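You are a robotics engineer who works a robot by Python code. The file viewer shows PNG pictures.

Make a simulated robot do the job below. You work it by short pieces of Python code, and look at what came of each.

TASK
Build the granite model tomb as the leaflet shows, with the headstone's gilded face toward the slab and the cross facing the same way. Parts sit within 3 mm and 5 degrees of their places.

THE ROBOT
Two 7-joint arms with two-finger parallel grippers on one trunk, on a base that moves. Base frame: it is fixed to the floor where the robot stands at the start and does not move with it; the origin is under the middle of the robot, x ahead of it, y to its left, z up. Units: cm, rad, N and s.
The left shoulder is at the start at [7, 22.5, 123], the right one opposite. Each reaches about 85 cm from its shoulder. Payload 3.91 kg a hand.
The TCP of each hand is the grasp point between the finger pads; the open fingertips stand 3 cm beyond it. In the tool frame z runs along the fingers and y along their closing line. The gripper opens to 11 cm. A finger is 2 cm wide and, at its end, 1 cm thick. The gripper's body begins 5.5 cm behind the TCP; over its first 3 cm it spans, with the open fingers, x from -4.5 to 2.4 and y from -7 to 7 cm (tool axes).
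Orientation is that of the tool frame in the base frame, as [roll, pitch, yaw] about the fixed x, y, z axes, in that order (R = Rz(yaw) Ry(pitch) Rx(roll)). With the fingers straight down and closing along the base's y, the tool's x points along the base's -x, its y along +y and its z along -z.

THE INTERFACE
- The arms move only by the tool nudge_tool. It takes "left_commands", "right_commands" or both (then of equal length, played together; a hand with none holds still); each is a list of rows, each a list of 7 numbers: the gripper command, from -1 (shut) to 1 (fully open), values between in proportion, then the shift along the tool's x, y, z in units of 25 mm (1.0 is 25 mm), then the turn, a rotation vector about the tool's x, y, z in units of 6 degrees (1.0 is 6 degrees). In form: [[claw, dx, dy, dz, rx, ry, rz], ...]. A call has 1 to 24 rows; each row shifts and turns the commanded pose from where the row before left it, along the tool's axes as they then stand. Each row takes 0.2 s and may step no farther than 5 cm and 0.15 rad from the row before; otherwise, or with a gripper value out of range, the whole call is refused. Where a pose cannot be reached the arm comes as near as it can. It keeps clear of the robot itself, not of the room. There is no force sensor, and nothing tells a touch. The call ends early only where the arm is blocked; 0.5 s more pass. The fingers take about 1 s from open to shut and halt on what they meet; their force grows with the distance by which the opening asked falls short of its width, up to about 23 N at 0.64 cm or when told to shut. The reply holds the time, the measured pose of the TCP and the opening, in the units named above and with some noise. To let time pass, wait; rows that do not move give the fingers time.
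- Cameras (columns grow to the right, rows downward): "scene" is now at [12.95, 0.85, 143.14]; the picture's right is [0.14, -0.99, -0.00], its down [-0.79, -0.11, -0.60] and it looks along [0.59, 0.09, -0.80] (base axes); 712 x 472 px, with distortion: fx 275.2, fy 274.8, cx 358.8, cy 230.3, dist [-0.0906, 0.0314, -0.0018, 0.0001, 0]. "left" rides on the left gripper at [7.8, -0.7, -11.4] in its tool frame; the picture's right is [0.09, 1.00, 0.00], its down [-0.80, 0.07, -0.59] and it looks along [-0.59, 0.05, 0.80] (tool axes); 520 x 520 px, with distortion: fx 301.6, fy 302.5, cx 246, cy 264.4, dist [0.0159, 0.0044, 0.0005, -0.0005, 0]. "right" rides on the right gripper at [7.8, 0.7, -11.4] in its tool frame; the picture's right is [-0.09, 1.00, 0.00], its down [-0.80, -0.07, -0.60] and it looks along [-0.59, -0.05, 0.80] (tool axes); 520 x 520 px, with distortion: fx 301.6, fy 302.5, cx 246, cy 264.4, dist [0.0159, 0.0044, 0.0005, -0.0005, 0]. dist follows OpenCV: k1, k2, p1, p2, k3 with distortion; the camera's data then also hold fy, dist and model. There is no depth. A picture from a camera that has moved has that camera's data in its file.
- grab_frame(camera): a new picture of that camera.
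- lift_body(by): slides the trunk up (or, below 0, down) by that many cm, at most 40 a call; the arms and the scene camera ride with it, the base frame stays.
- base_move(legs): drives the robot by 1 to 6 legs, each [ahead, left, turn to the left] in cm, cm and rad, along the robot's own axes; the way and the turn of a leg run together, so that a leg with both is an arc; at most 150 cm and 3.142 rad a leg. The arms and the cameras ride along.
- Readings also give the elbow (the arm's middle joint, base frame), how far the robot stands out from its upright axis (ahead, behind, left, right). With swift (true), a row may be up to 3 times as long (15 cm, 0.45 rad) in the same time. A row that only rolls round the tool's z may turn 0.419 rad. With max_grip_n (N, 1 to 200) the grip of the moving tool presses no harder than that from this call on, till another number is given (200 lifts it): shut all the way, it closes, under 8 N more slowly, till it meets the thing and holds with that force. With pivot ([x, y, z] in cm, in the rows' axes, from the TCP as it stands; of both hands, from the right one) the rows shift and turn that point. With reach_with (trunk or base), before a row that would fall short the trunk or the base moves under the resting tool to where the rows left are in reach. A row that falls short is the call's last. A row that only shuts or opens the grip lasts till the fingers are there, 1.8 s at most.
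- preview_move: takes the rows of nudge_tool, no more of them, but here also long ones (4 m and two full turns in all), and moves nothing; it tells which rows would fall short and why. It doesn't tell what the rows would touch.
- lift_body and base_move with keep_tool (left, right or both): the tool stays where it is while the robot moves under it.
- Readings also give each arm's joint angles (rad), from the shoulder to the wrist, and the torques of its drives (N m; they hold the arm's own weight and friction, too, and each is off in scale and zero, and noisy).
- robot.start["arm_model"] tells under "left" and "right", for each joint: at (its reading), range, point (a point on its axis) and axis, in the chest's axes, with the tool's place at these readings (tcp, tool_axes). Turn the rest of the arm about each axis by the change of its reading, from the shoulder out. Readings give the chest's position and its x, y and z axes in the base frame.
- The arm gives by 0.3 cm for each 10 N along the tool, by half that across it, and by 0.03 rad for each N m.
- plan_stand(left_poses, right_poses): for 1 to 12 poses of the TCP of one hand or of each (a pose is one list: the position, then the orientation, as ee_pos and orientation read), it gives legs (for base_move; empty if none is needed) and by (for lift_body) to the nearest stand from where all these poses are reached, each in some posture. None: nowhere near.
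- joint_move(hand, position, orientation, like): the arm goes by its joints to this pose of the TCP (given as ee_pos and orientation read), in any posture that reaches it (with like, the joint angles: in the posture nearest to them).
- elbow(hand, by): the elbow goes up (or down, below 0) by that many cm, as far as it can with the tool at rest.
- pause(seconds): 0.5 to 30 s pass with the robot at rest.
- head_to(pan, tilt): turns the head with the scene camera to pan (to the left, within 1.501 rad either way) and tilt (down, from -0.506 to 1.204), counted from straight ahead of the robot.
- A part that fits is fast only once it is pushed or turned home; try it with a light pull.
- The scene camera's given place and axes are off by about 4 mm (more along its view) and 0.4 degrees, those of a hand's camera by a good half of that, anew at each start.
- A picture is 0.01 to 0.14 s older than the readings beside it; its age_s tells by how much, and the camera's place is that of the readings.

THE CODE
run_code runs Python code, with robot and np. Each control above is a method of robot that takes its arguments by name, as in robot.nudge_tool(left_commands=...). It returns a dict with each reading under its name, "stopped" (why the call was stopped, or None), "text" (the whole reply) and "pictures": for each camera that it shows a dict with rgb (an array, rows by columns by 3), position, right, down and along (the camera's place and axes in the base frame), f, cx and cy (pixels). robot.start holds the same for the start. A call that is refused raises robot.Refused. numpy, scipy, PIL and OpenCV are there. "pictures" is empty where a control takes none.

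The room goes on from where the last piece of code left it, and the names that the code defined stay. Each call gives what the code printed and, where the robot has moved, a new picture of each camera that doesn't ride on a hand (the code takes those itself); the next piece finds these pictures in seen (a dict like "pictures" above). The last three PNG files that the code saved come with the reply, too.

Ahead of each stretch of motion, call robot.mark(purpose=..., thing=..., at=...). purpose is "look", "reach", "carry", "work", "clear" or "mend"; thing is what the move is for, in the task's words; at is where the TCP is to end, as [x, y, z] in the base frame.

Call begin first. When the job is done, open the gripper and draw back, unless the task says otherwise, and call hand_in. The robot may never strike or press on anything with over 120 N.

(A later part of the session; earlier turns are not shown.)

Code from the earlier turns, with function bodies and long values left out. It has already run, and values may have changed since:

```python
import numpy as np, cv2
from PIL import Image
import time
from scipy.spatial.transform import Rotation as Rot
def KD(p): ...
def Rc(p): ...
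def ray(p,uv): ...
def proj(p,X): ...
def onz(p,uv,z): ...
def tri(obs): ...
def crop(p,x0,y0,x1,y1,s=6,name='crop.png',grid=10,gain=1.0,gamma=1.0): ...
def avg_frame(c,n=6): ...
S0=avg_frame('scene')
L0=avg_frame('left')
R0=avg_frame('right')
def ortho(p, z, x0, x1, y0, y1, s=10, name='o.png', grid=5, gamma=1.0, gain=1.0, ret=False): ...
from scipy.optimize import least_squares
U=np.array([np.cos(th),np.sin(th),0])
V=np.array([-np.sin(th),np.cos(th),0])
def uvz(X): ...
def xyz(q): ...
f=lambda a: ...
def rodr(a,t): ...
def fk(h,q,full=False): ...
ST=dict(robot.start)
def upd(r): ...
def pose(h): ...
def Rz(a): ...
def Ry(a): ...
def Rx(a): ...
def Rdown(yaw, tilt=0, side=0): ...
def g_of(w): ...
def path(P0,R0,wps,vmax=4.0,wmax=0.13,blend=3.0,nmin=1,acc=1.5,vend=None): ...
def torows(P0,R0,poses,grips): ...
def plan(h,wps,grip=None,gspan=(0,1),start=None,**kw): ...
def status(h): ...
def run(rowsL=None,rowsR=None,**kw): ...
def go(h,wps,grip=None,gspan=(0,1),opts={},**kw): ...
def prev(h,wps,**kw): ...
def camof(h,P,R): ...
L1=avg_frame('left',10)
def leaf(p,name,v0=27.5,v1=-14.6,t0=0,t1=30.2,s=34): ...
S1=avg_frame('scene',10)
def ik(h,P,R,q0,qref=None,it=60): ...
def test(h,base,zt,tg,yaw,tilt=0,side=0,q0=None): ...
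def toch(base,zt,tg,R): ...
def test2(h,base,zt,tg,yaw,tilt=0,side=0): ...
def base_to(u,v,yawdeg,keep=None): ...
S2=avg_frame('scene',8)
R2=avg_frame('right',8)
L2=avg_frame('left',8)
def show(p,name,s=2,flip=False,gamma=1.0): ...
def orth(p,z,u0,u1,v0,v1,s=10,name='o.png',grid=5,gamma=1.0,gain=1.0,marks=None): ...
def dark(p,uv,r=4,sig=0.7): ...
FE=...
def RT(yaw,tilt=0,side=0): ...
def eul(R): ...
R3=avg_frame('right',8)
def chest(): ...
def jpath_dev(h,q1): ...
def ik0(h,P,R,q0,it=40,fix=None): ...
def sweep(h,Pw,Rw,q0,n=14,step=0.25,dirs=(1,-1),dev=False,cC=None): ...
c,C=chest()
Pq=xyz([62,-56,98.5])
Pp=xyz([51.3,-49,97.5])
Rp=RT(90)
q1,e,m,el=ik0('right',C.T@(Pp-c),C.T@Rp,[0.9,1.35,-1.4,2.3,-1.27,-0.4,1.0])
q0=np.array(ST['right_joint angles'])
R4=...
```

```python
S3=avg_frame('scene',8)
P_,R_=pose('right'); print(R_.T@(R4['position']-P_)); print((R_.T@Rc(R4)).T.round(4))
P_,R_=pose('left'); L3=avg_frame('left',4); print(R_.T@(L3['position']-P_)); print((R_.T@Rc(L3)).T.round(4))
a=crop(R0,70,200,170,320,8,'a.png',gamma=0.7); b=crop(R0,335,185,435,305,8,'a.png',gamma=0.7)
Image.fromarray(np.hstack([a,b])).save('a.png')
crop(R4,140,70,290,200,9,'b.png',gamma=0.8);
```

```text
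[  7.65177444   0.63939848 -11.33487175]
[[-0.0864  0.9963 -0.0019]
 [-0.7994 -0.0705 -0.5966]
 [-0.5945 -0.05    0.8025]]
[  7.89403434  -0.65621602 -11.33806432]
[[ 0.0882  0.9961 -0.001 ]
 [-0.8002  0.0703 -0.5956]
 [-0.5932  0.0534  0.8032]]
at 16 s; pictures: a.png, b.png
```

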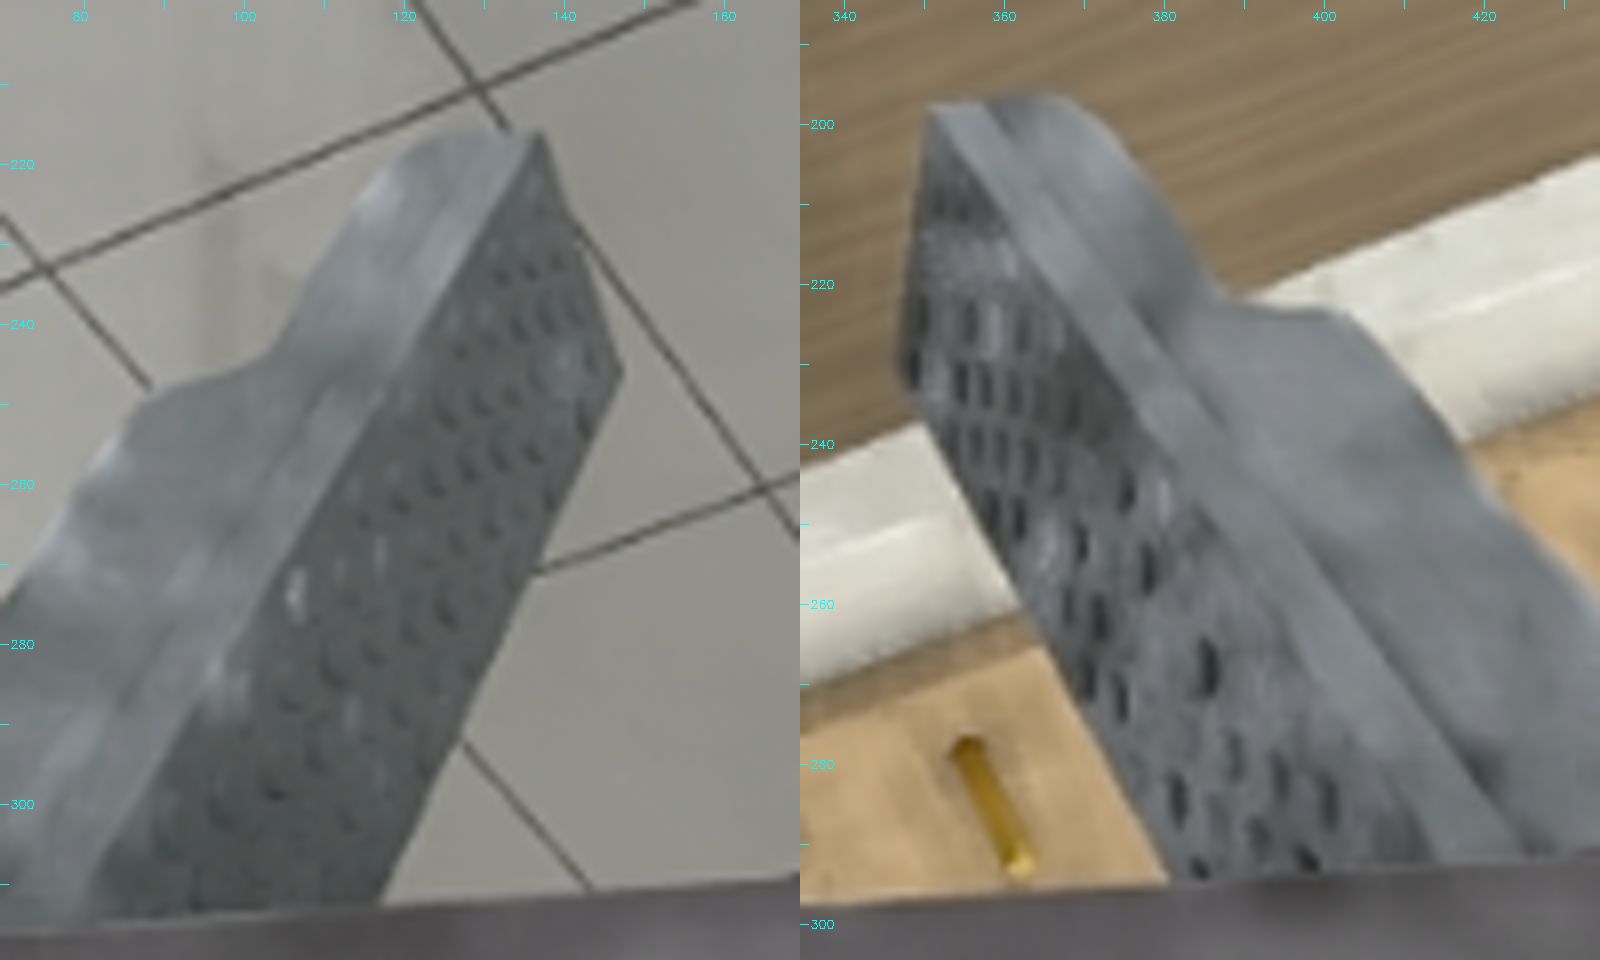

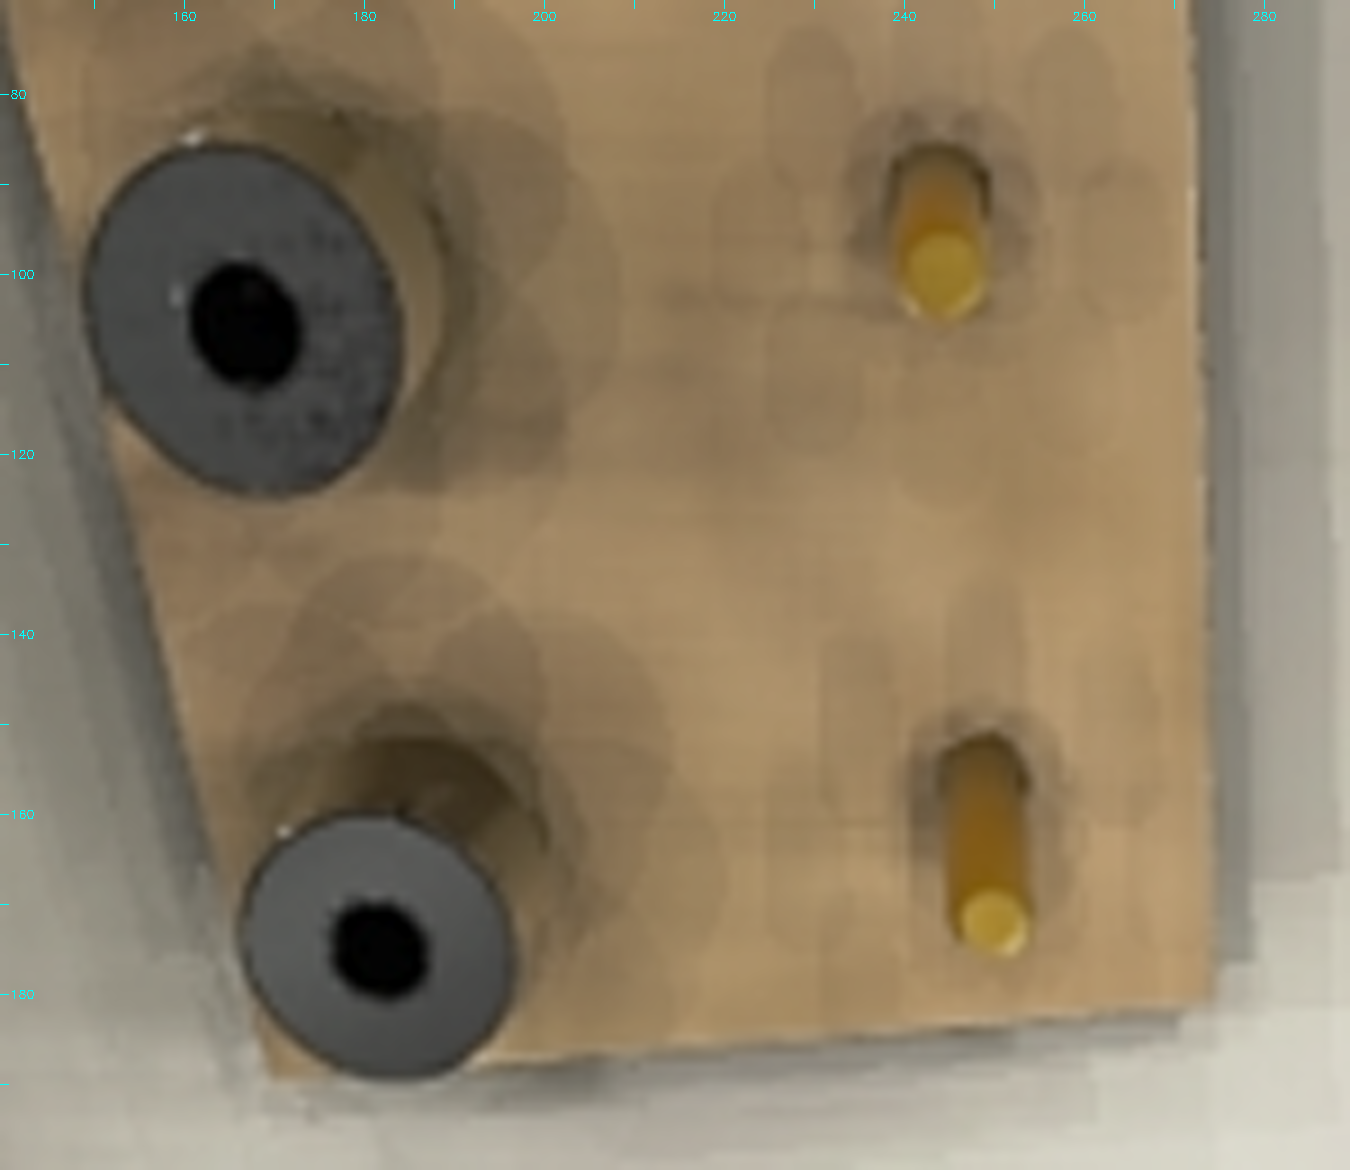

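```python
for i in range(5):
    r=upd(robot.pause(seconds=0.5)); p=robot.grab_frame(camera='right')['pictures']['right']; s=robot.grab_frame(camera='scene')['pictures']['scene']
    P_,R_=pose('right'); print(P_,ST['right_orientation'],ST['right_opening'],p['position'],p['along'],p['right'],(R_.T@(p['position']-P_)).round(2),s['position'],s['along'])
print(repr(ST['right_ee_pos']),repr(p['position']))
```

```text
[ 66.11 -26.29  97.43] [-3.139, 0.0, -1.186] 11.0 [ 68.21 -33.5  108.87] [-0.1707  0.5671 -0.8057] [-0.9561 -0.2928 -0.0034] [  7.47   0.73 -11.44] [ 38.39 -10.98 155.81] [ 0.4869  0.1585 -0.859 ]
[ 66.12 -26.28  97.44] [-3.139, 0.0, -1.186] 11.0 [ 68.22 -33.5  108.88] [-0.1709  0.5674 -0.8054] [-0.9561 -0.2928 -0.0034] [  7.48   0.73 -11.44] [ 38.39 -10.98 155.81] [ 0.4869  0.1584 -0.859 ]
[ 66.11 -26.27  97.44] [-3.139, 0.0, -1.186] 11.0 [ 68.22 -33.49 108.88] [-0.171   0.5675 -0.8054] [-0.9561 -0.2928 -0.0034] [  7.48   0.72 -11.44] [ 38.39 -10.98 155.81] [ 0.4869  0.1585 -0.859 ]
[ 66.11 -26.27  97.44] [-3.139, 0.0, -1.186] 11.0 [ 68.22 -33.49 108.88] [-0.1711  0.5675 -0.8054] [-0.9561 -0.2929 -0.0034] [  7.48   0.72 -11.44] [ 38.39 -10.98 155.81] [ 0.4869  0.1585 -0.859 ]
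[ 66.11 -26.27  97.44] [-3.139, 0.0, -1.186] 11.0 [ 68.22 -33.49 108.88] [-0.1711  0.5675 -0.8054] [-0.9561 -0.2929 -0.0033] [  7.48   0.72 -11.44] [ 38.39 -10.98 155.81] [ 0.4869  0.1585 -0.859 ]
[66.11, -26.27, 97.44] array([ 68.22, -33.49, 108.88])
at 18 s; pictures: scene
```

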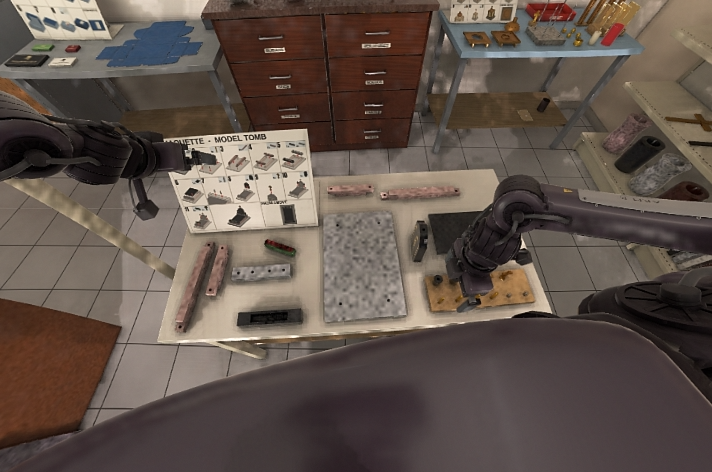

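```python
print(R4['position'],R4['along'])
def Mnom(h):
    a=np.radians(5.0)*(1 if h=='right' else -1); b=np.radians(36.55)
    A=np.array([[0,1,0],[-np.cos(b),0,-np.sin(b)],[-np.sin(b),0,np.cos(b)]]).T
    return Rz(a)@A, Rz(a)@np.array([7.82,0,-11.38])
for h in ['right','left']: print(Mnom(h)[0].T.round(4),Mnom(h)[1])
MM={h:Mnom(h) for h in ['left','right']}
def toolpose(h,p):
    R=Rc(p)@MM[h][0].T; return p['position']-R@MM[h][1],R
for h,p in [('right',R0),('left',L0)]:
    P_,R_=toolpose(h,p); print(P_,eul(R_))
    for w in [1.0]:
        pts=np.array([[w,-5.5,3],[-w,-5.5,3],[w,5.5,3],[-w,5.5,3]]); print(proj(p,P_+pts@R_.T).round(1))
a=crop(L0,70,185,170,305,8,'a.png',gamma=0.7); b=crop(L0,335,200,435,320,8,'a.png',gamma=0.7)
Image.fromarray(np.hstack([a,b])).save('a.png')
a=crop(R4,110,200,170,270,12,'b.png',gamma=0.7); b=crop(R2,330,185,390,255,12,'b.png',gamma=0.7)
Image.fromarray(np.hstack([a,b])).save('b.png')
```

```text
[ 68.4  -33.4  108.88] [-0.1774  0.5668 -0.8045]
[[-0.0872  0.9962  0.    ]
 [-0.8003 -0.07   -0.5955]
 [-0.5933 -0.0519  0.8033]] [  7.79024254   0.68155791 -11.38      ]
[[ 0.0872  0.9962  0.    ]
 [-0.8003  0.07   -0.5955]
 [-0.5933  0.0519  0.8033]] [  7.79024254  -0.68155791 -11.38      ]
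[ 41.14665387 -58.11942706 113.69463926] [3.1380110544461717, -0.002957866659657471, -3.14141629210308]
[[140.1 213. ]
 [150.6 245. ]
 [352.3 195.9]
 [347.8 230.2]]
[ 50.76292681  13.75595339 109.84586634] [3.1394291473480482, -0.0007237033007783111, 3.140278981804842]
[[139.6 195.8]
 [144.1 230.2]
 [351.8 213. ]
 [341.3 245. ]]
at 18 s; pictures: a.png, b.png
```

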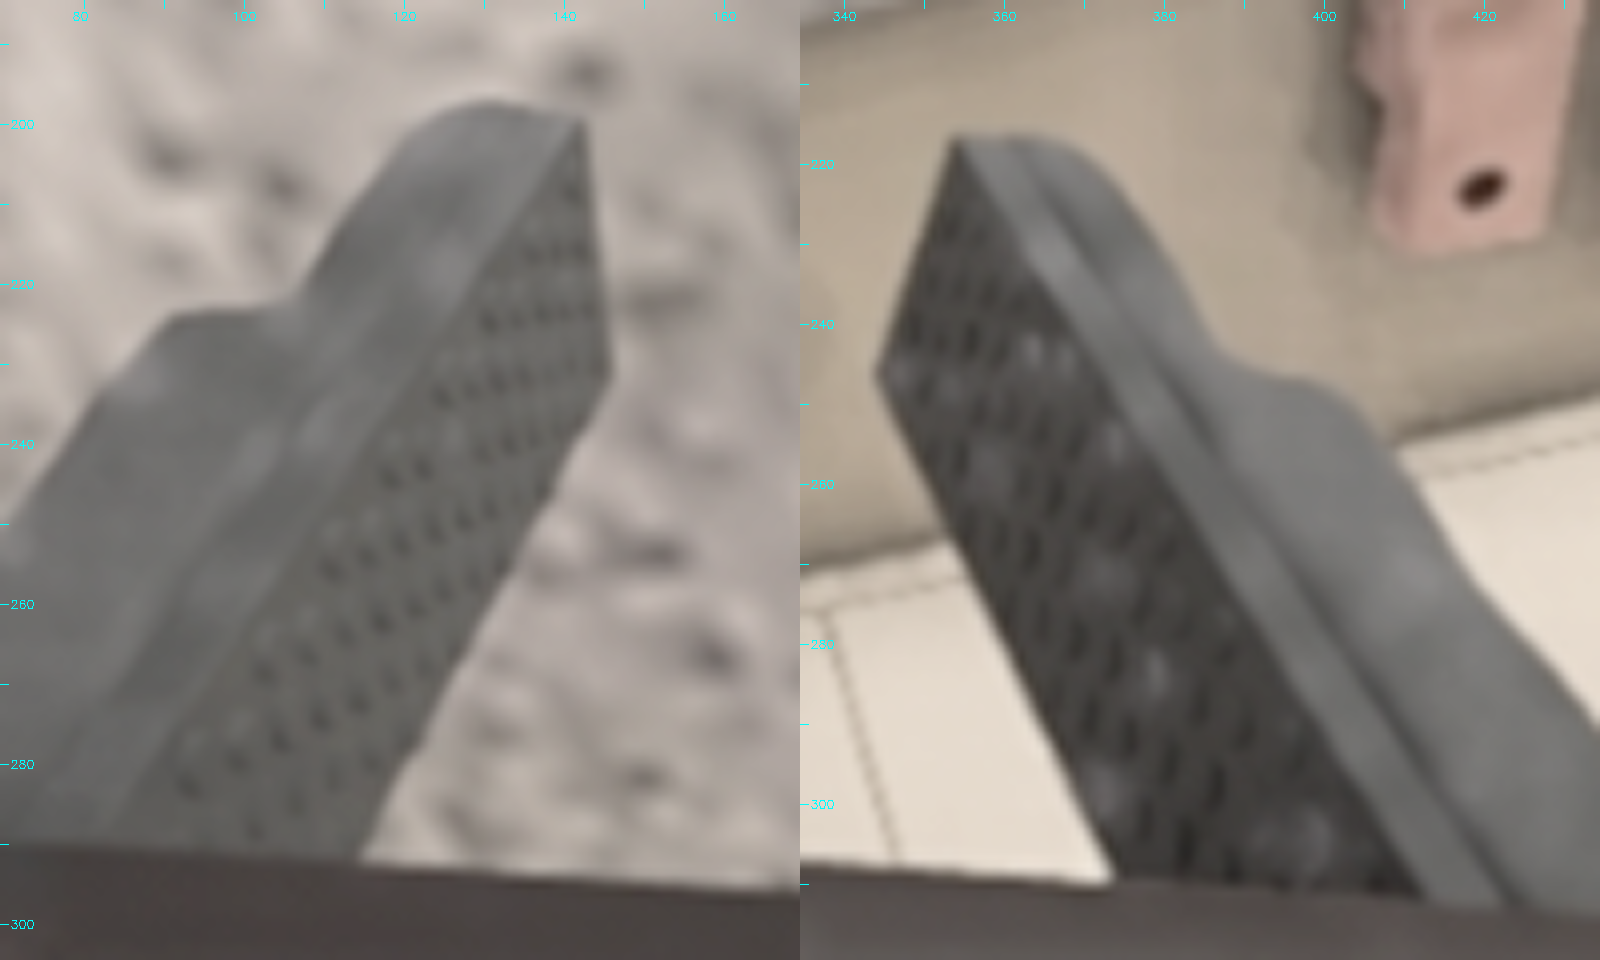

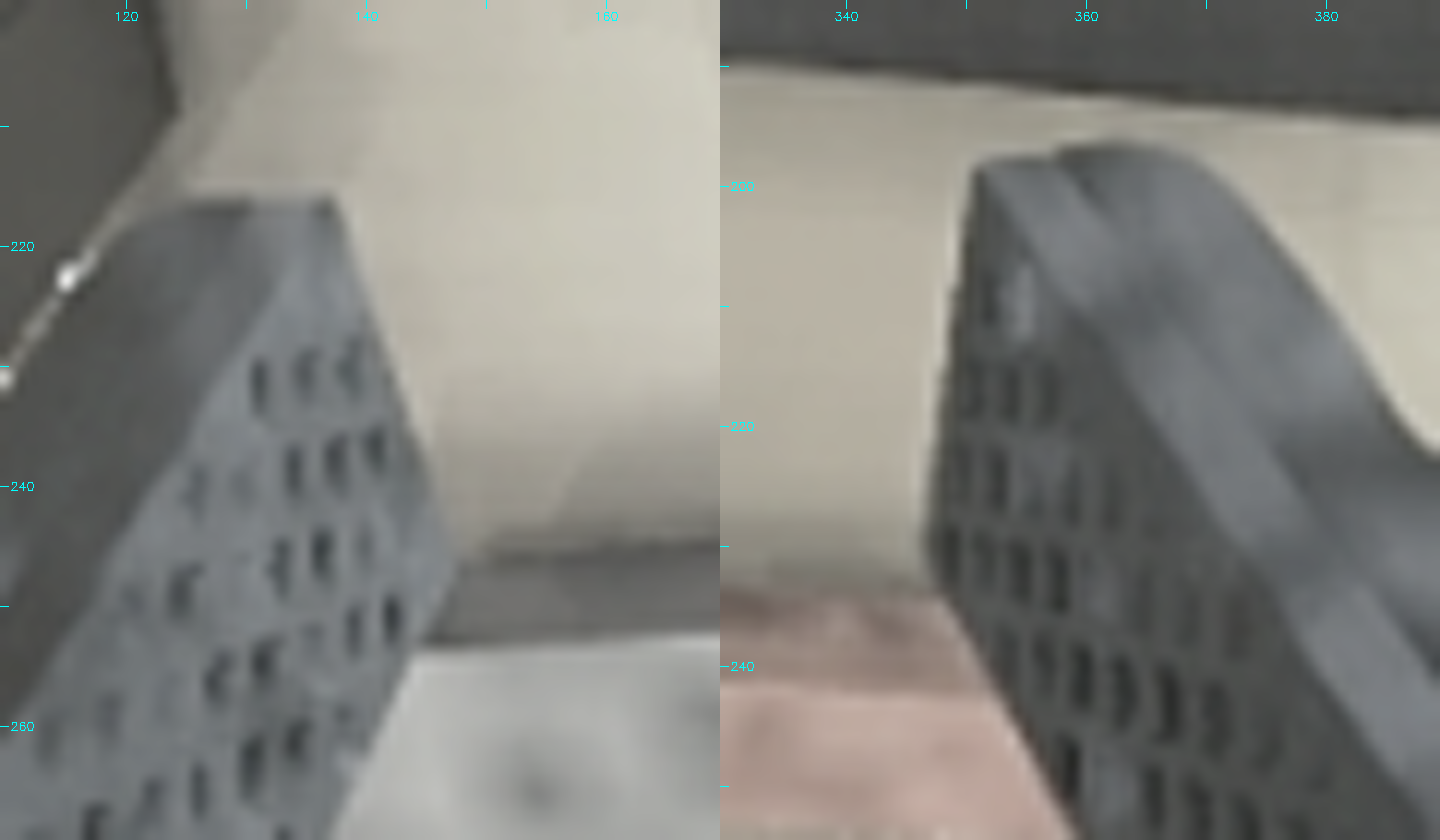

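```python
LOG=[]
def snap(c,n=6):
    last=None
    for i in range(30):
        p=robot.grab_frame(camera=c)['pictures'][c]
        if last is not None and np.abs(p['position']-last['position']).max()<0.011 and np.abs(p['along']-last['along']).max()<2.5e-4: break
        last=p; time.sleep(0.25)
    p=avg_frame(c,n); p['cam']=c; return p
R4=snap('right',8); S3=snap('scene',8)
for p,c_ in [(S0,'scene'),(S1,'scene'),(S2,'scene'),(L0,'left'),(L1,'left'),(L2,'left'),(R0,'right'),(R2,'right'),(R3,'right')]: p['cam']=c_
PIC={'S1':S1,'S2':S2,'S3':S3,'L0':L0,'R2':R2,'R3':R3,'R4':R4}
OBS={}   # feature -> {pic:(uv,sigma)}
nm={id(v):k for k,v in PIC.items()}
for k,o in FE.items():
    for p,uv in o: OBS.setdefault(k,{})[nm[id(p)]]=(uv,0.4)
def ob(pic,f,uv,r=None,sig=0.35):
    uv=np.array(uv,float)
    if r: uv=dark(PIC[pic],uv,r)
    OBS.setdefault(f,{})[pic]=(uv,sig); return uv
for f,uv,r in [('FR',(452,166),4),('kLf_r',(292,207.5),4),('kLf_l',(409.5,217.5),4),('kSf_r',(429.5,234),4),('kSf_l',(488,239.5),4),('hs',(452,117.5),5),('v1',(449,4.5),None),]:
    if r: print(f,ob('R3',f,uv,r))
ob('S2','kSf_l',(327,159.5),3); ob('S2','hs',(434.7,199.3),3); ob('S2','v1',(452,258),3); ob('S2','v2',(473,256.5),3)
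print(ob('R4','NR',(244,278),7),ob('R4','FR',(33,294),6),ob('R4','v1',(182,175),9),ob('R4','v2',(167,105.5),10))
for f in ['NL','NR','FL','FR','pl1','pl2','pl3','pl4','kLf_r','kSf_r','kSf_l','kS_n','kS_f','kL_n']:
    X,e=tri([(PIC[k],uv) for k,(uv,s) in OBS[f].items()]); g=proj(S3,X)[0]; print(f,g.round(1),ob('S3',f,g,3,0.4).round(1))
for f,s,r2,r3 in [('sl1',(438.5,187),(404,195.5),(372.3,166.5)),('sl2',(510.5,183.5),(260.5,183.5),(257,155.5)),('sl3',(528.5,224),(276,68),(267.5,61.5)),('sl4',(449.5,230),(451,87.5),(403.5,76.5))]:
    ob('S2',f,s,None,0.8); ob('R2',f,np.array(r2)-.25,None,0.8); ob('R3',f,np.array(r3)-.25,None,0.8)
FING=[('right',11.0,[(137.1,215.6),(147.5,246.2),(350.7,198.0),(346.5,231.2)]),('left',10.99,[(142.2,199.2),(146.0,231.8),(353.7,216.4),(343.7,246.2)])]
CAL={c:np.zeros(6) for c in ['scene','left','right']}
def corr(p,d=None,extra=None):
    d=CAL[p['cam']] if d is None else d
    if extra is not None: d=d+extra
    R=Rc(p); q=dict(p); q['position']=p['position']+R@d[:3]; R2_=R@Rot.from_rotvec(d[3:]).as_matrix()
    q['right'],q['down'],q['along']=R2_.T; return q
def fingerpix(h,d,pts):
    p=dict(L0); p['cam']=h; p['position']=MM[h][1]; p['right'],p['down'],p['along']=MM[h][0].T
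    return proj(corr(p,d),pts)
PTS={}; EXTRA=[]; PEX={}
from scipy.sparse import lil_matrix
def BA(sp=0.03,sr=0.0007,verbose=True,pics=None):
    fs=[f for f in OBS if len(OBS[f])>=2]; pk=sorted({k for f in fs for k in OBS[f]}); cams=['scene','left','right']
    X0=[PTS[f] if f in PTS else tri([(corr(PIC[k]),uv) for k,(uv,s) in OBS[f].items()])[0] for f in fs]
    x0=np.r_[np.concatenate([CAL[c] for c in cams]),0.95,np.zeros(6),np.zeros(6*len(pk)),np.ravel(X0)]
    o1=25;o2=o1+6*len(pk)
    by={k:[(i,*OBS[f][k]) for i,f in enumerate(fs) if k in OBS[f]] for k in pk}
    by={k:(np.array([a[0] for a in v]),np.array([a[1] for a in v]),np.array([a[2] for a in v])) for k,v in by.items()}
    def res(x,det=False):
        cal={c:x[6*i:6*i+6] for i,c in enumerate(cams)}; X=x[o2:].reshape(-1,3); out=[];D={}
        for j,k in enumerate(pk):
            p=PIC[k]; ex=x[o1+6*j:o1+6*j+6]; idx,uv,s=by[k]
            e=proj(corr(p,cal[p['cam']],ex),X[idx])-uv; D[k]=(e,ex); out.append((e/s[:,None]).ravel())
            out.append(ex/np.r_[[sp]*3,[sr]*3])
        for h,op,uv in FING:
            w=x[18]; off=x[19:22] if h=='left' else x[22:25]
            pts=np.array([[w,-op/2,3],[-w,-op/2,3],[w,op/2,3],[-w,op/2,3]])+off
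            e=fingerpix(h,cal[h],pts)-np.array(uv); e=np.nan_to_num(e); D['F'+h+str(op)]=(e,off); out.append(e.ravel()/0.35)
        out.append(x[19:25]/0.04)
        out.append(cal['scene']/np.r_[.3,.3,.5,.006,.006,.006])
        for h in cams[1:]: out.append(cal[h]/np.r_[.15,.15,.25,.004,.004,.004])
        Q={f:uvz(X[i]) for i,f in enumerate(fs)}
        for fn in EXTRA: out.append(np.atleast_1d(fn(Q)))
        return D if det else np.concatenate(out)
    s=least_squares(res,x0,loss='soft_l1',f_scale=2.0,x_scale='jac',max_nfev=30)
    x=s.x; cov=np.linalg.pinv(s.jac.T@s.jac); sd=np.sqrt(np.diag(cov))
    for i,c in enumerate(cams):
        CAL[c]=x[6*i:6*i+6].copy(); print(c,x[6*i:6*i+3].round(3),np.degrees(x[6*i+3:6*i+6]).round(3),'sd',sd[6*i:6*i+3].round(3),np.degrees(sd[6*i+3:6*i+6]).round(3))
    global FOFF; FOFF={'left':x[19:22].copy(),'right':x[22:25].copy()}
    print('w',x[18].round(3),'off',x[19:25].round(3),'cost',round(s.cost,1),'n',len(s.fun)-len(x))
    for i,f in enumerate(fs):
        PTS[f]=x[o2+3*i:o2+3*i+3].copy()
        if verbose is True or (verbose and f in verbose): print(' ',f,uvz(PTS[f]).round(2),sd[o2+3*i:o2+3*i+3].round(2))
    for k,(e,ex) in res(x,True).items():
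        PEX[k]=ex
        if pics is None or k in pics: print(k,'rms %.2f max %.2f'%(np.sqrt((e**2).mean()),np.abs(e).max()),ex[:3].round(2),np.degrees(ex[3:]).round(2))
BA()
```

```text
FR [451.4514839 165.8124241]
kLf_r [291.77936183 207.58426639]
kLf_l [409.24766047 216.98598023]
kSf_r [429.0135103 233.643531 ]
kSf_l [488.19250221 238.96114929]
hs [451.64507085 117.54213538]
[244.55420033 278.63419077] [ 34.79519262 292.88941916] [182.96624545 175.86486503] [168.29699311 106.70744695]
NL [340.1 302.8] [340.1 303.4]
NR [388.5 299.4] [388.  299.8]
FL [337.1 224.8] [337.3 224.7]
FR [379.  222.6] [378.3 222.3]
pl1 [238.8 271.6] [237.9 272.6]
pl2 [252.6 270.9] [252.1 271.5]
pl3 [269.4 270. ] [269.  270.5]
pl4 [283.3 268.9] [283.  269.5]
kLf_r [456.6 192.1] [455.7 190.7]
kSf_r [369.9 186.9] [369.3 186.4]
kSf_l [331.1 189.1] [330.2 193.1]
kS_n [210.7 288. ] [209.9 289.4]
kS_f [222.6 246.8] [221.7 247.6]
kL_n [179.5 326.3] [179.7 326.3]
scene [ 0.249 -0.204  0.427] [-0.242  0.262  0.473] sd [0.214 0.198 0.132] [0.147 0.155 0.095]
left [-0.089 -0.033  0.031] [ 0.422 -0.061 -0.044] sd [0.065 0.07  0.048] [0.184 0.159 0.089]
right [ 0.009 -0.107  0.096] [-0.006  0.29   0.238] sd [0.053 0.057 0.047] [0.115 0.105 0.072]
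w 0.95 off [ 0.019  0.006  0.014  0.017 -0.01  -0.023] cost 48.7 n 107
  NL [ 52.81 -21.38  81.41] [0.1  0.1  0.19]
  NR [ 52.74 -34.53  81.37] [0.07 0.09 0.11]
  FL [ 77.85 -21.66  81.72] [0.31 0.16 0.41]
  FR [ 77.87 -34.67  81.38] [0.09 0.11 0.11]
  pl1 [63.69  7.78 81.91] [0.15 0.18 0.32]
  pl2 [63.71  3.66 81.89] [0.15 0.15 0.3 ]
  pl3 [63.64 -1.37 82.02] [0.15 0.13 0.28]
  pl4 [63.73 -5.42 82.  ] [0.15 0.11 0.26]
  kLf_r [ 88.87 -63.09  81.16] [0.14 0.11 0.23]
  kLf_l [ 88.93 -38.02  81.26] [0.13 0.14 0.18]
  kSf_r [ 91.77 -33.12  82.59] [0.12 0.14 0.15]
  kS_n [58.89 15.07 82.35] [0.12 0.2  0.3 ]
  kS_f [71.91 13.67 82.57] [0.2  0.26 0.34]
  kL_n [49.26 22.28 81.15] [0.13 0.23 0.31]
  kSf_l [ 91.97 -19.91  82.53] [0.15 0.18 0.19]
  hs [ 68.59 -45.32  91.42] [0.08 0.1  0.14]
  v1 [ 56.47 -48.39  84.83] [0.05 0.09 0.18]
  v2 [ 56.44 -53.37  84.83] [0.06 0.07 0.23]
  sl1 [ 78.46 -50.48  83.56] [0.12 0.18 0.28]
  sl2 [ 78.44 -71.63  83.46] [0.16 0.12 0.37]
  sl3 [ 64.66 -71.53  83.47] [0.09 0.09 0.34]
  sl4 [ 64.79 -50.28  83.25] [0.09 0.14 0.25]
L0 rms 0.08 max 0.15 [ 0.   -0.01  0.  ] [ 0.02  0.   -0.01]
R2 rms 0.22 max 0.39 [ 0.01 -0.01 -0.01] [0.01 0.02 0.01]
R3 rms 0.21 max 0.42 [-0.    0.01 -0.  ] [-0.01 -0.    0.01]
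R4 rms 0.07 max 0.14 [-0.01 -0.   -0.01] [ 0.   -0.02  0.01]
S1 rms 0.55 max 2.60 [-0.  0.  0.] [-0.01 -0.01 -0.01]
S2 rms 0.15 max 0.45 [-0.   -0.01 -0.  ] [ 0.01 -0.    0.  ]
S3 rms 0.85 max 4.49 [ 0.  0. -0.] [-0.    0.01  0.01]
Fright11.0 rms 0.20 max 0.48 [ 0.02 -0.01 -0.02] []
Fleft10.99 rms 0.20 max 0.49 [0.02 0.01 0.01] []
at 18 s; pictures: none, as the robot has not moved
```

```python
del OBS['kSf_l']['S3']; del OBS['FL']['S1']; del OBS['kLf_r']['S3']
def multi(items,name='a.png',s=10,**kw):
    ims=[crop(p,int(x-w),int(y-h),int(x+w),int(y+h),s,'tmp.png',**kw) for p,x,y,w,h in items]
    import os; os.remove('tmp.png')
    H=max(i.shape[0] for i in ims); Image.fromarray(np.hstack([np.pad(i,((0,H-i.shape[0]),(0,4),(0,0))) for i in ims])).save(name)
multi([(R4,250,165,15,22),(R4,245,97,15,22),(R4,240,22,15,22),(R0,449,255,18,22),(R0,358,285,15,22)],'a.png',s=10,grid=5)
multi([(R0,320,288,25,18),(R4,260,175,25,18),(R4,170,185,15,18)],'b.png',s=10,grid=5)
crop(S1,450,180,560,240,12,'c.png',grid=5);
```

```text
at 18 s; pictures: a.png, b.png, c.png
```

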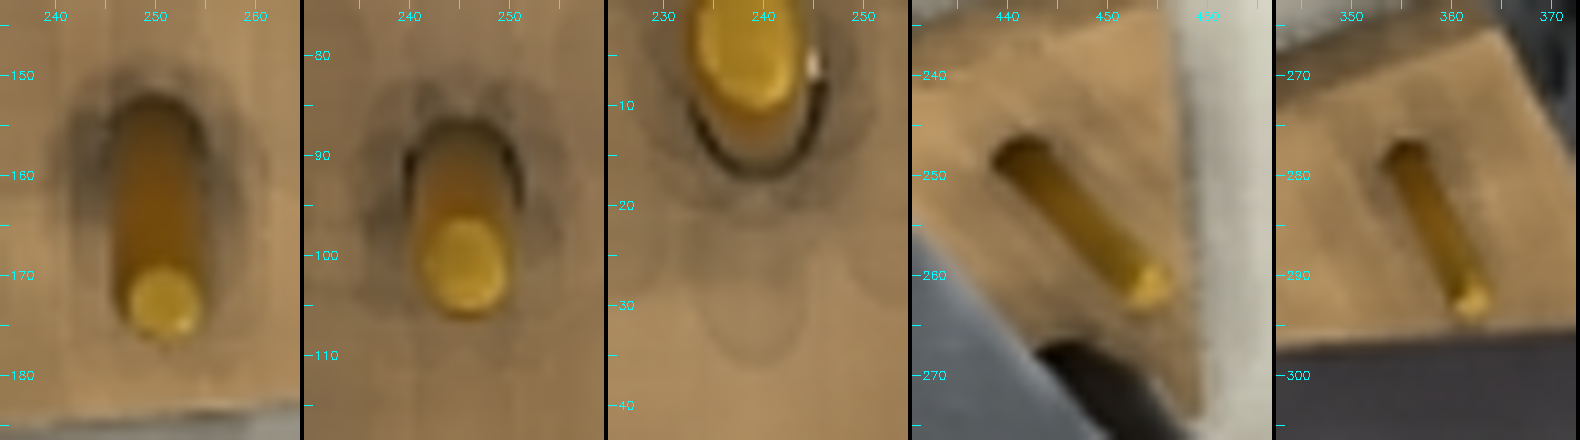

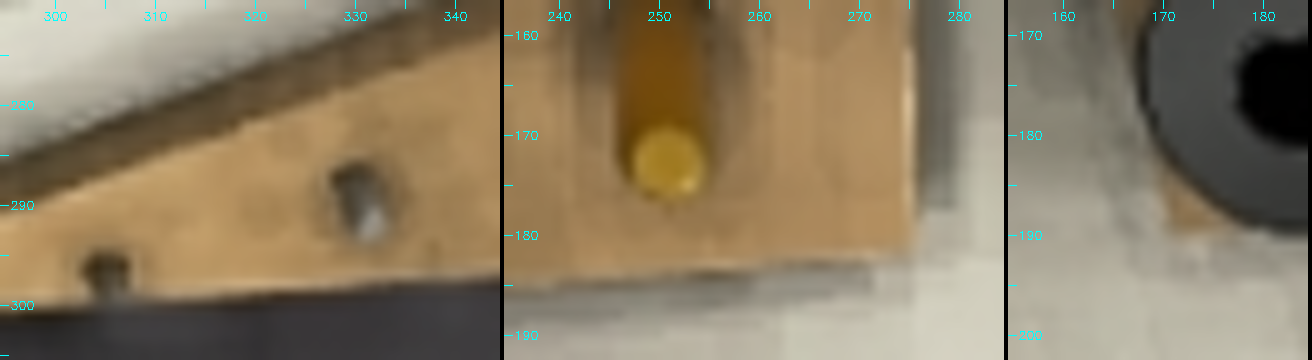

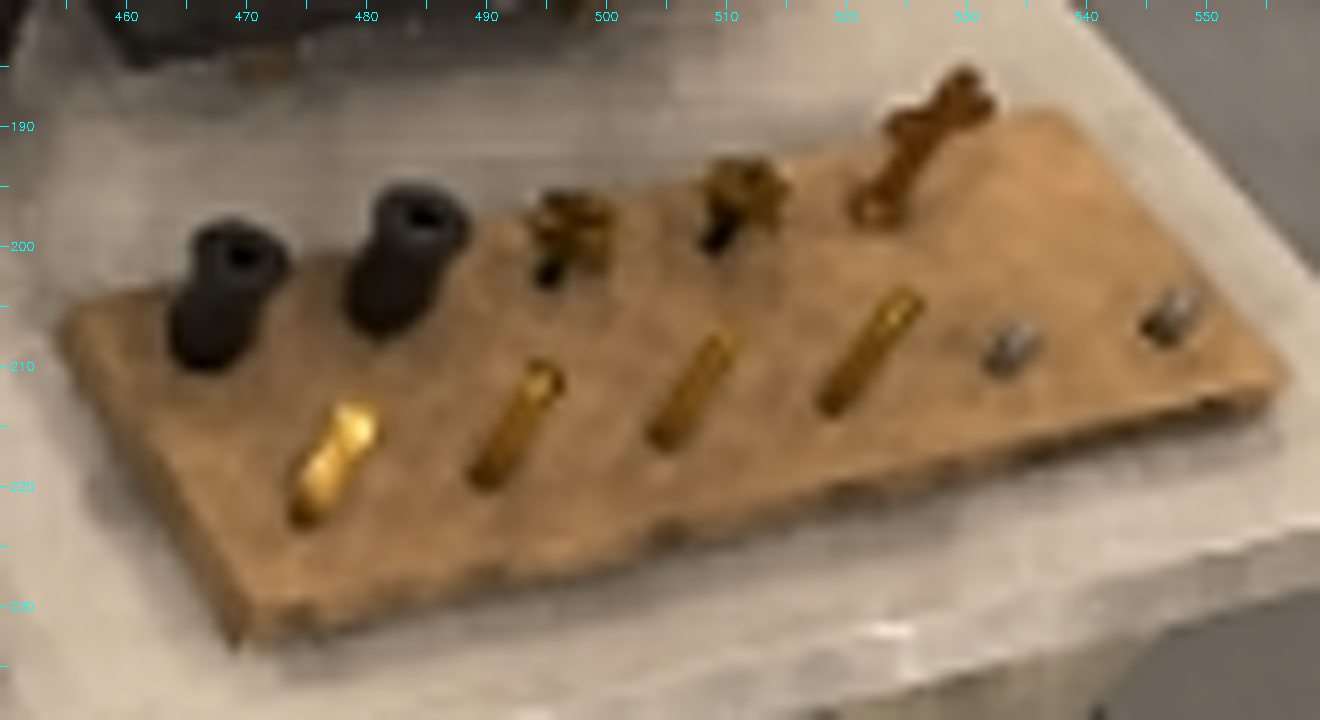

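```python
PIC['R0']=R0
ob('R4','p1t',(250.8,172.9)); ob('R4','p2t',(245.6,101.0)); ob('R4','p1b',(250.0,157.0),None,0.5); ob('R4','p2b',(245.3,93.0),None,0.5); ob('R4','p3b',(239.2,8.5),None,0.8);ob('R4','p3t',(238.8,3.0),None,0.8)
ob('R0','p1t',(454.0,261.3),None,0.5); ob('R0','p1b',(441.2,248.7),None,0.5); ob('R0','p4t',(361.9,292.7),None,0.5); ob('R0','p4b',(355.3,278.8),None,0.5)
ob('R0','d1b',(330.0,288.0),None,0.5); ob('R0','d1t',(331.5,291.8),None,0.5); ob('R0','d2b',(305,297.3),None,0.5)
for f,uv in [('p1t',(479.3,214.2)),('p2t',(494.7,210.8)),('p3t',(510,207.8)),('p4t',(525,204.5)),('p1b',(475,222.2)),('p2b',(490,219)),('p3b',(504.8,215.8)),('p4b',(519,213)),('d1b',(532.8,209.8)),('d1t',(534.7,207.3)),('d2b',(546.2,207)),('v1',(469.6,200.9)),('v2',(484.6,197.7))]: ob('S1',f,uv,None,0.6)
ob('R4','hc',(275.3,181.8),None,0.6); ob('R0','hc',(456.3,228.7),None,0.8); ob('S1','hc',(469.7,231),None,0.8)
BA(verbose=['p1t','p1b','p2t','p2b','p3t','p3b','p4t','p4b','d1b','d1t','d2b','hc','NR','NL','FR','FL','v1','v2'])
```

```text
scene [ 0.227 -0.077  0.421] [-0.18   0.206  0.512] sd [0.2   0.181 0.125] [0.138 0.134 0.089]
left [-0.116 -0.012  0.032] [ 0.517  0.059 -0.004] sd [0.064 0.071 0.048] [0.184 0.144 0.085]
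right [-0.009 -0.132  0.088] [-0.099  0.353  0.239] sd [0.052 0.057 0.047] [0.107 0.087 0.063]
w 0.95 off [ 0.026  0.017  0.014  0.019 -0.008 -0.026] cost 34.4 n 123
  NL [ 52.79 -21.28  81.38] [0.1  0.08 0.18]
  NR [ 52.72 -34.43  81.3 ] [0.06 0.07 0.1 ]
  FL [ 78.   -21.54  81.49] [0.97 0.48 1.52]
  FR [ 77.9  -34.57  81.33] [0.08 0.09 0.1 ]
  v1 [ 56.49 -48.33  84.71] [0.05 0.07 0.14]
  v2 [ 56.47 -53.33  84.68] [0.06 0.06 0.17]
  p1t [ 50.98 -48.24  85.1 ] [0.05 0.06 0.13]
  p2t [ 50.95 -53.28  85.06] [0.05 0.06 0.23]
  p1b [ 50.98 -48.34  81.34] [0.06 0.07 0.15]
  p2b [ 50.96 -53.31  81.39] [0.06 0.06 0.25]
  p3b [ 50.94 -58.34  81.39] [0.07 0.07 0.28]
  p3t [ 50.91 -58.37  84.97] [0.07 0.06 0.27]
  p4t [ 50.87 -63.35  85.09] [0.2  0.1  0.21]
  p4b [ 50.86 -63.35  81.24] [0.21 0.11 0.24]
  d1b [ 50.8  -68.26  81.33] [0.23 0.1  0.25]
  d1t [ 50.76 -68.23  82.48] [0.22 0.1  0.24]
  d2b [ 50.87 -73.36  81.27] [0.25 0.11 0.27]
  hc [ 48.73 -45.52  80.59] [0.08 0.1  0.22]
L0 rms 0.08 max 0.16 [ 0.01 -0.02 -0.  ] [ 0.02  0.01 -0.01]
R0 rms 0.39 max 1.23 [ 0.01  0.01 -0.  ] [-0.02  0.01  0.01]
R2 rms 0.22 max 0.47 [ 0.01 -0.01 -0.  ] [0.02 0.02 0.  ]
R3 rms 0.20 max 0.42 [-0.01 -0.   -0.  ] [-0.   -0.01  0.  ]
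R4 rms 0.08 max 0.27 [-0.01 -0.01 -0.01] [ 0.   -0.02  0.  ]
S1 rms 0.45 max 2.71 [0.   0.01 0.  ] [-0.02 -0.01  0.01]
S2 rms 0.14 max 0.41 [-0.   -0.01 -0.  ] [ 0.02 -0.   -0.01]
S3 rms 0.08 max 0.18 [0. 0. 0.] [-0.01  0.01  0.  ]
Fright11.0 rms 0.20 max 0.48 [ 0.02 -0.01 -0.03] []
Fleft10.99 rms 0.19 max 0.47 [0.03 0.02 0.01] []
at 18 s; pictures: none, as the robot has not moved
```

```python
def campose(c):
    last=None
    for i in range(30):
        p=robot.grab_frame(camera=c)['pictures'][c]
        if last is not None and np.abs(p['position']-last['position']).max()<0.011 and np.abs(p['along']-last['along']).max()<2.5e-4: break
        last=p; time.sleep(0.2)
    p['cam']=c; return p
def tool_of(h,p):
    P,R=toolpose(h,p); return P+R@FOFF[h],R
def pose(h): return tool_of(h,campose(h))
def ypr(R):
    # yaw in table frame, and the lean of the tool's z along u and v, in degrees
    return np.degrees([np.arctan2(-R[:,0]@V,-R[:,0]@U),np.arcsin(R[:,2]@U),np.arcsin(R[:,2]@V)]).round(2)
def status(h):
    P,R=pose(h); Pr=np.array(ST[h+'_ee_pos']); Rr=Rot.from_euler('xyz',ST[h+'_orientation']).as_matrix()
    LOG.append((h,R.T@(Pr-P),Rot.from_matrix(R.T@Rr).as_rotvec()))
    print(h,'uvz',uvz(P).round(2),'yaw/lean',ypr(R),'| read',uvz(Pr).round(2),'open',ST[h+'_opening'],'q',np.round(ST[h+'_joint angles'],2).tolist(),'t',ST['clock'])
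def W(u,v,z,yaw,tilt=0,side=0): return (xyz([u,v,z]),RT(yaw,tilt,side))
robot.mark(purpose='reach',thing='the first brass pin',at=xyz([50.98,-48.3,86.1]).tolist())
r=go('right',[W(50.98,-48.3,89.3,90)],grip=g_of(2.6),nmin=5)
R5=snap('right'); PIC['R5']=R5; show(R5,'b.png')
```

```text
right uvz [ 50.93 -48.38  89.24] yaw/lean [89.98 -0.29  0.09] | read [ 50.92 -48.42  89.29] open 2.52 q [0.58, 1.31, -1.33, 2.11, -1.02, -0.55, 0.8] t 19.8
at 20 s; pictures: scene, b.png
```

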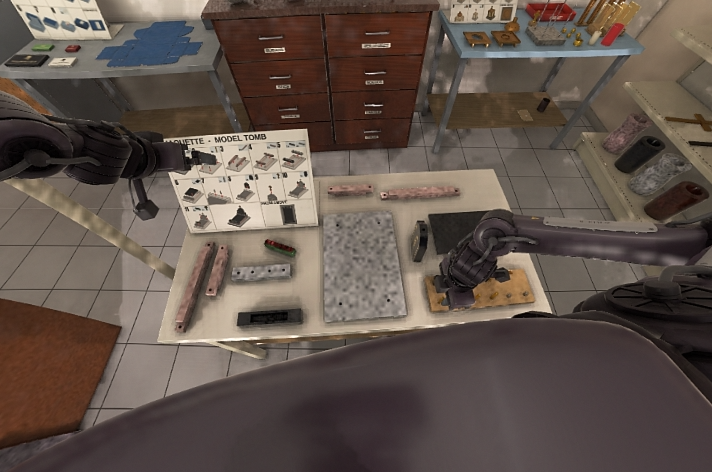

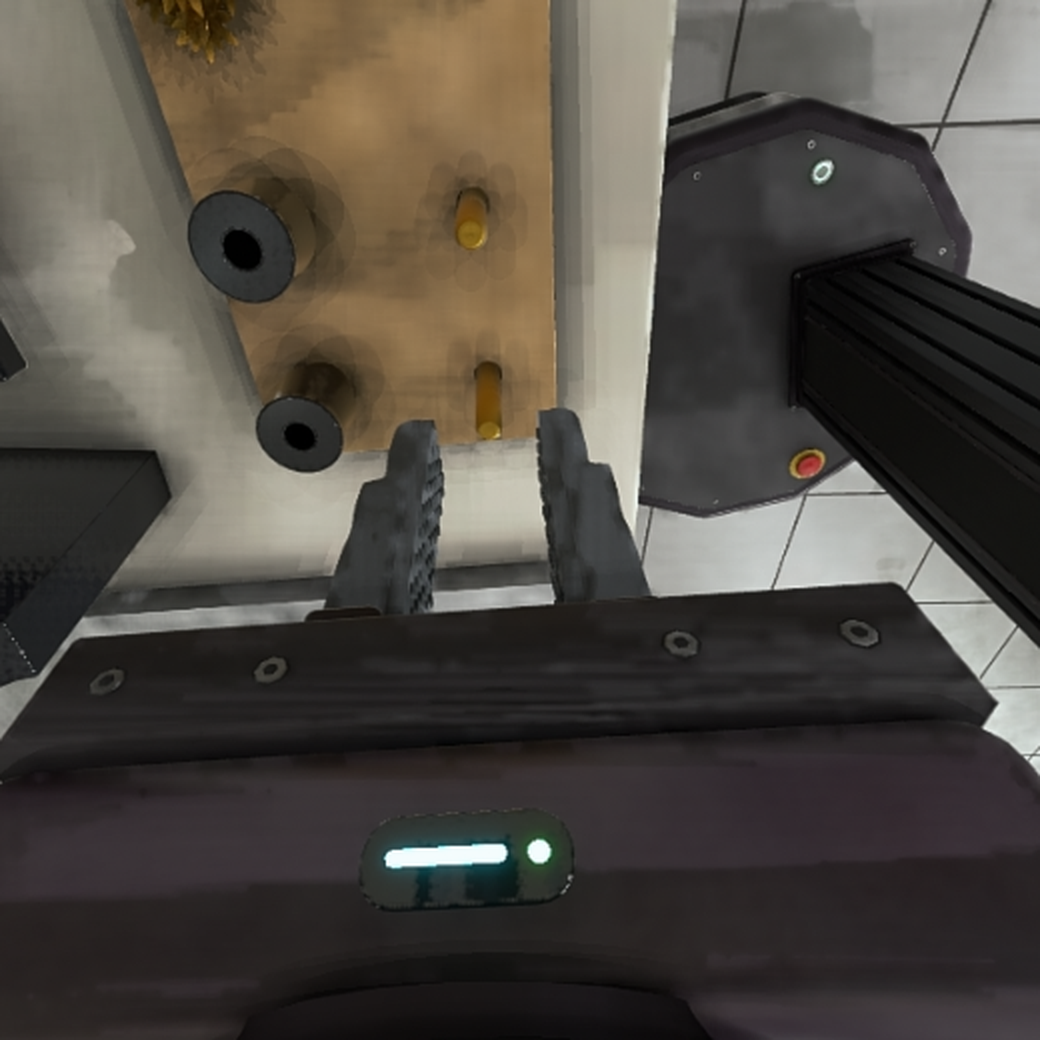

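```python
def over(p,pts,x0,y0,x1,y1,s=8,name='a.png',polys=[],**kw):
    a=crop(p,x0,y0,x1,y1,s,name,**kw); q=corr(p)
    if len(pts):
        for uv in proj(q,np.array(pts)):
            cv2.drawMarker(a,(int(round((uv[0]-x0+.5)*s)),int(round((uv[1]-y0+.5)*s))),(255,0,0),cv2.MARKER_CROSS,10,1)
    for pl in polys:
        uv=proj(q,np.array(pl)); cv2.polylines(a,[np.round((uv-[x0-.5,y0-.5])*s).astype(np.int32)],True,(0,255,0),1,cv2.LINE_AA)
    Image.fromarray(a).save(name); return a
def circ(X,r,R=np.eye(3)):
    t=np.linspace(0,2*np.pi,32,endpoint=False); return np.array(X)+r*np.c_[np.cos(t),np.sin(t),0*t]@R.T
def fcorn(h,p,op):
    P,R=tool_of(h,p); return P+np.array([[.95,-op/2,3],[-.95,-op/2,3],[.95,op/2,3],[-.95,op/2,3]])@R.T
print(proj(corr(R5),[PTS[k] for k in ['v1','v2','p1t','p2t']]).round(1),dark(R5,(150,218),12),dark(R5,(120,124),14))
over(R5,list(fcorn('right',R5,2.52))+[PTS[k] for k in ['p1t','p1b','p2t','p2b']],195,85,295,250,8,polys=[circ(PTS['p1t'],.3),circ(PTS['p1b'],.4),circ(PTS['p2t'],.3),circ(PTS['p2b'],.4)],grid=5);
```

```text
[[148.3 219.2]
 [119.3 126.2]
 [242.8 215.8]
 [233.3 118.3]] [149.5054703  217.89037598] [120.72410046 124.53845795]
at 20 s; pictures: a.png
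```

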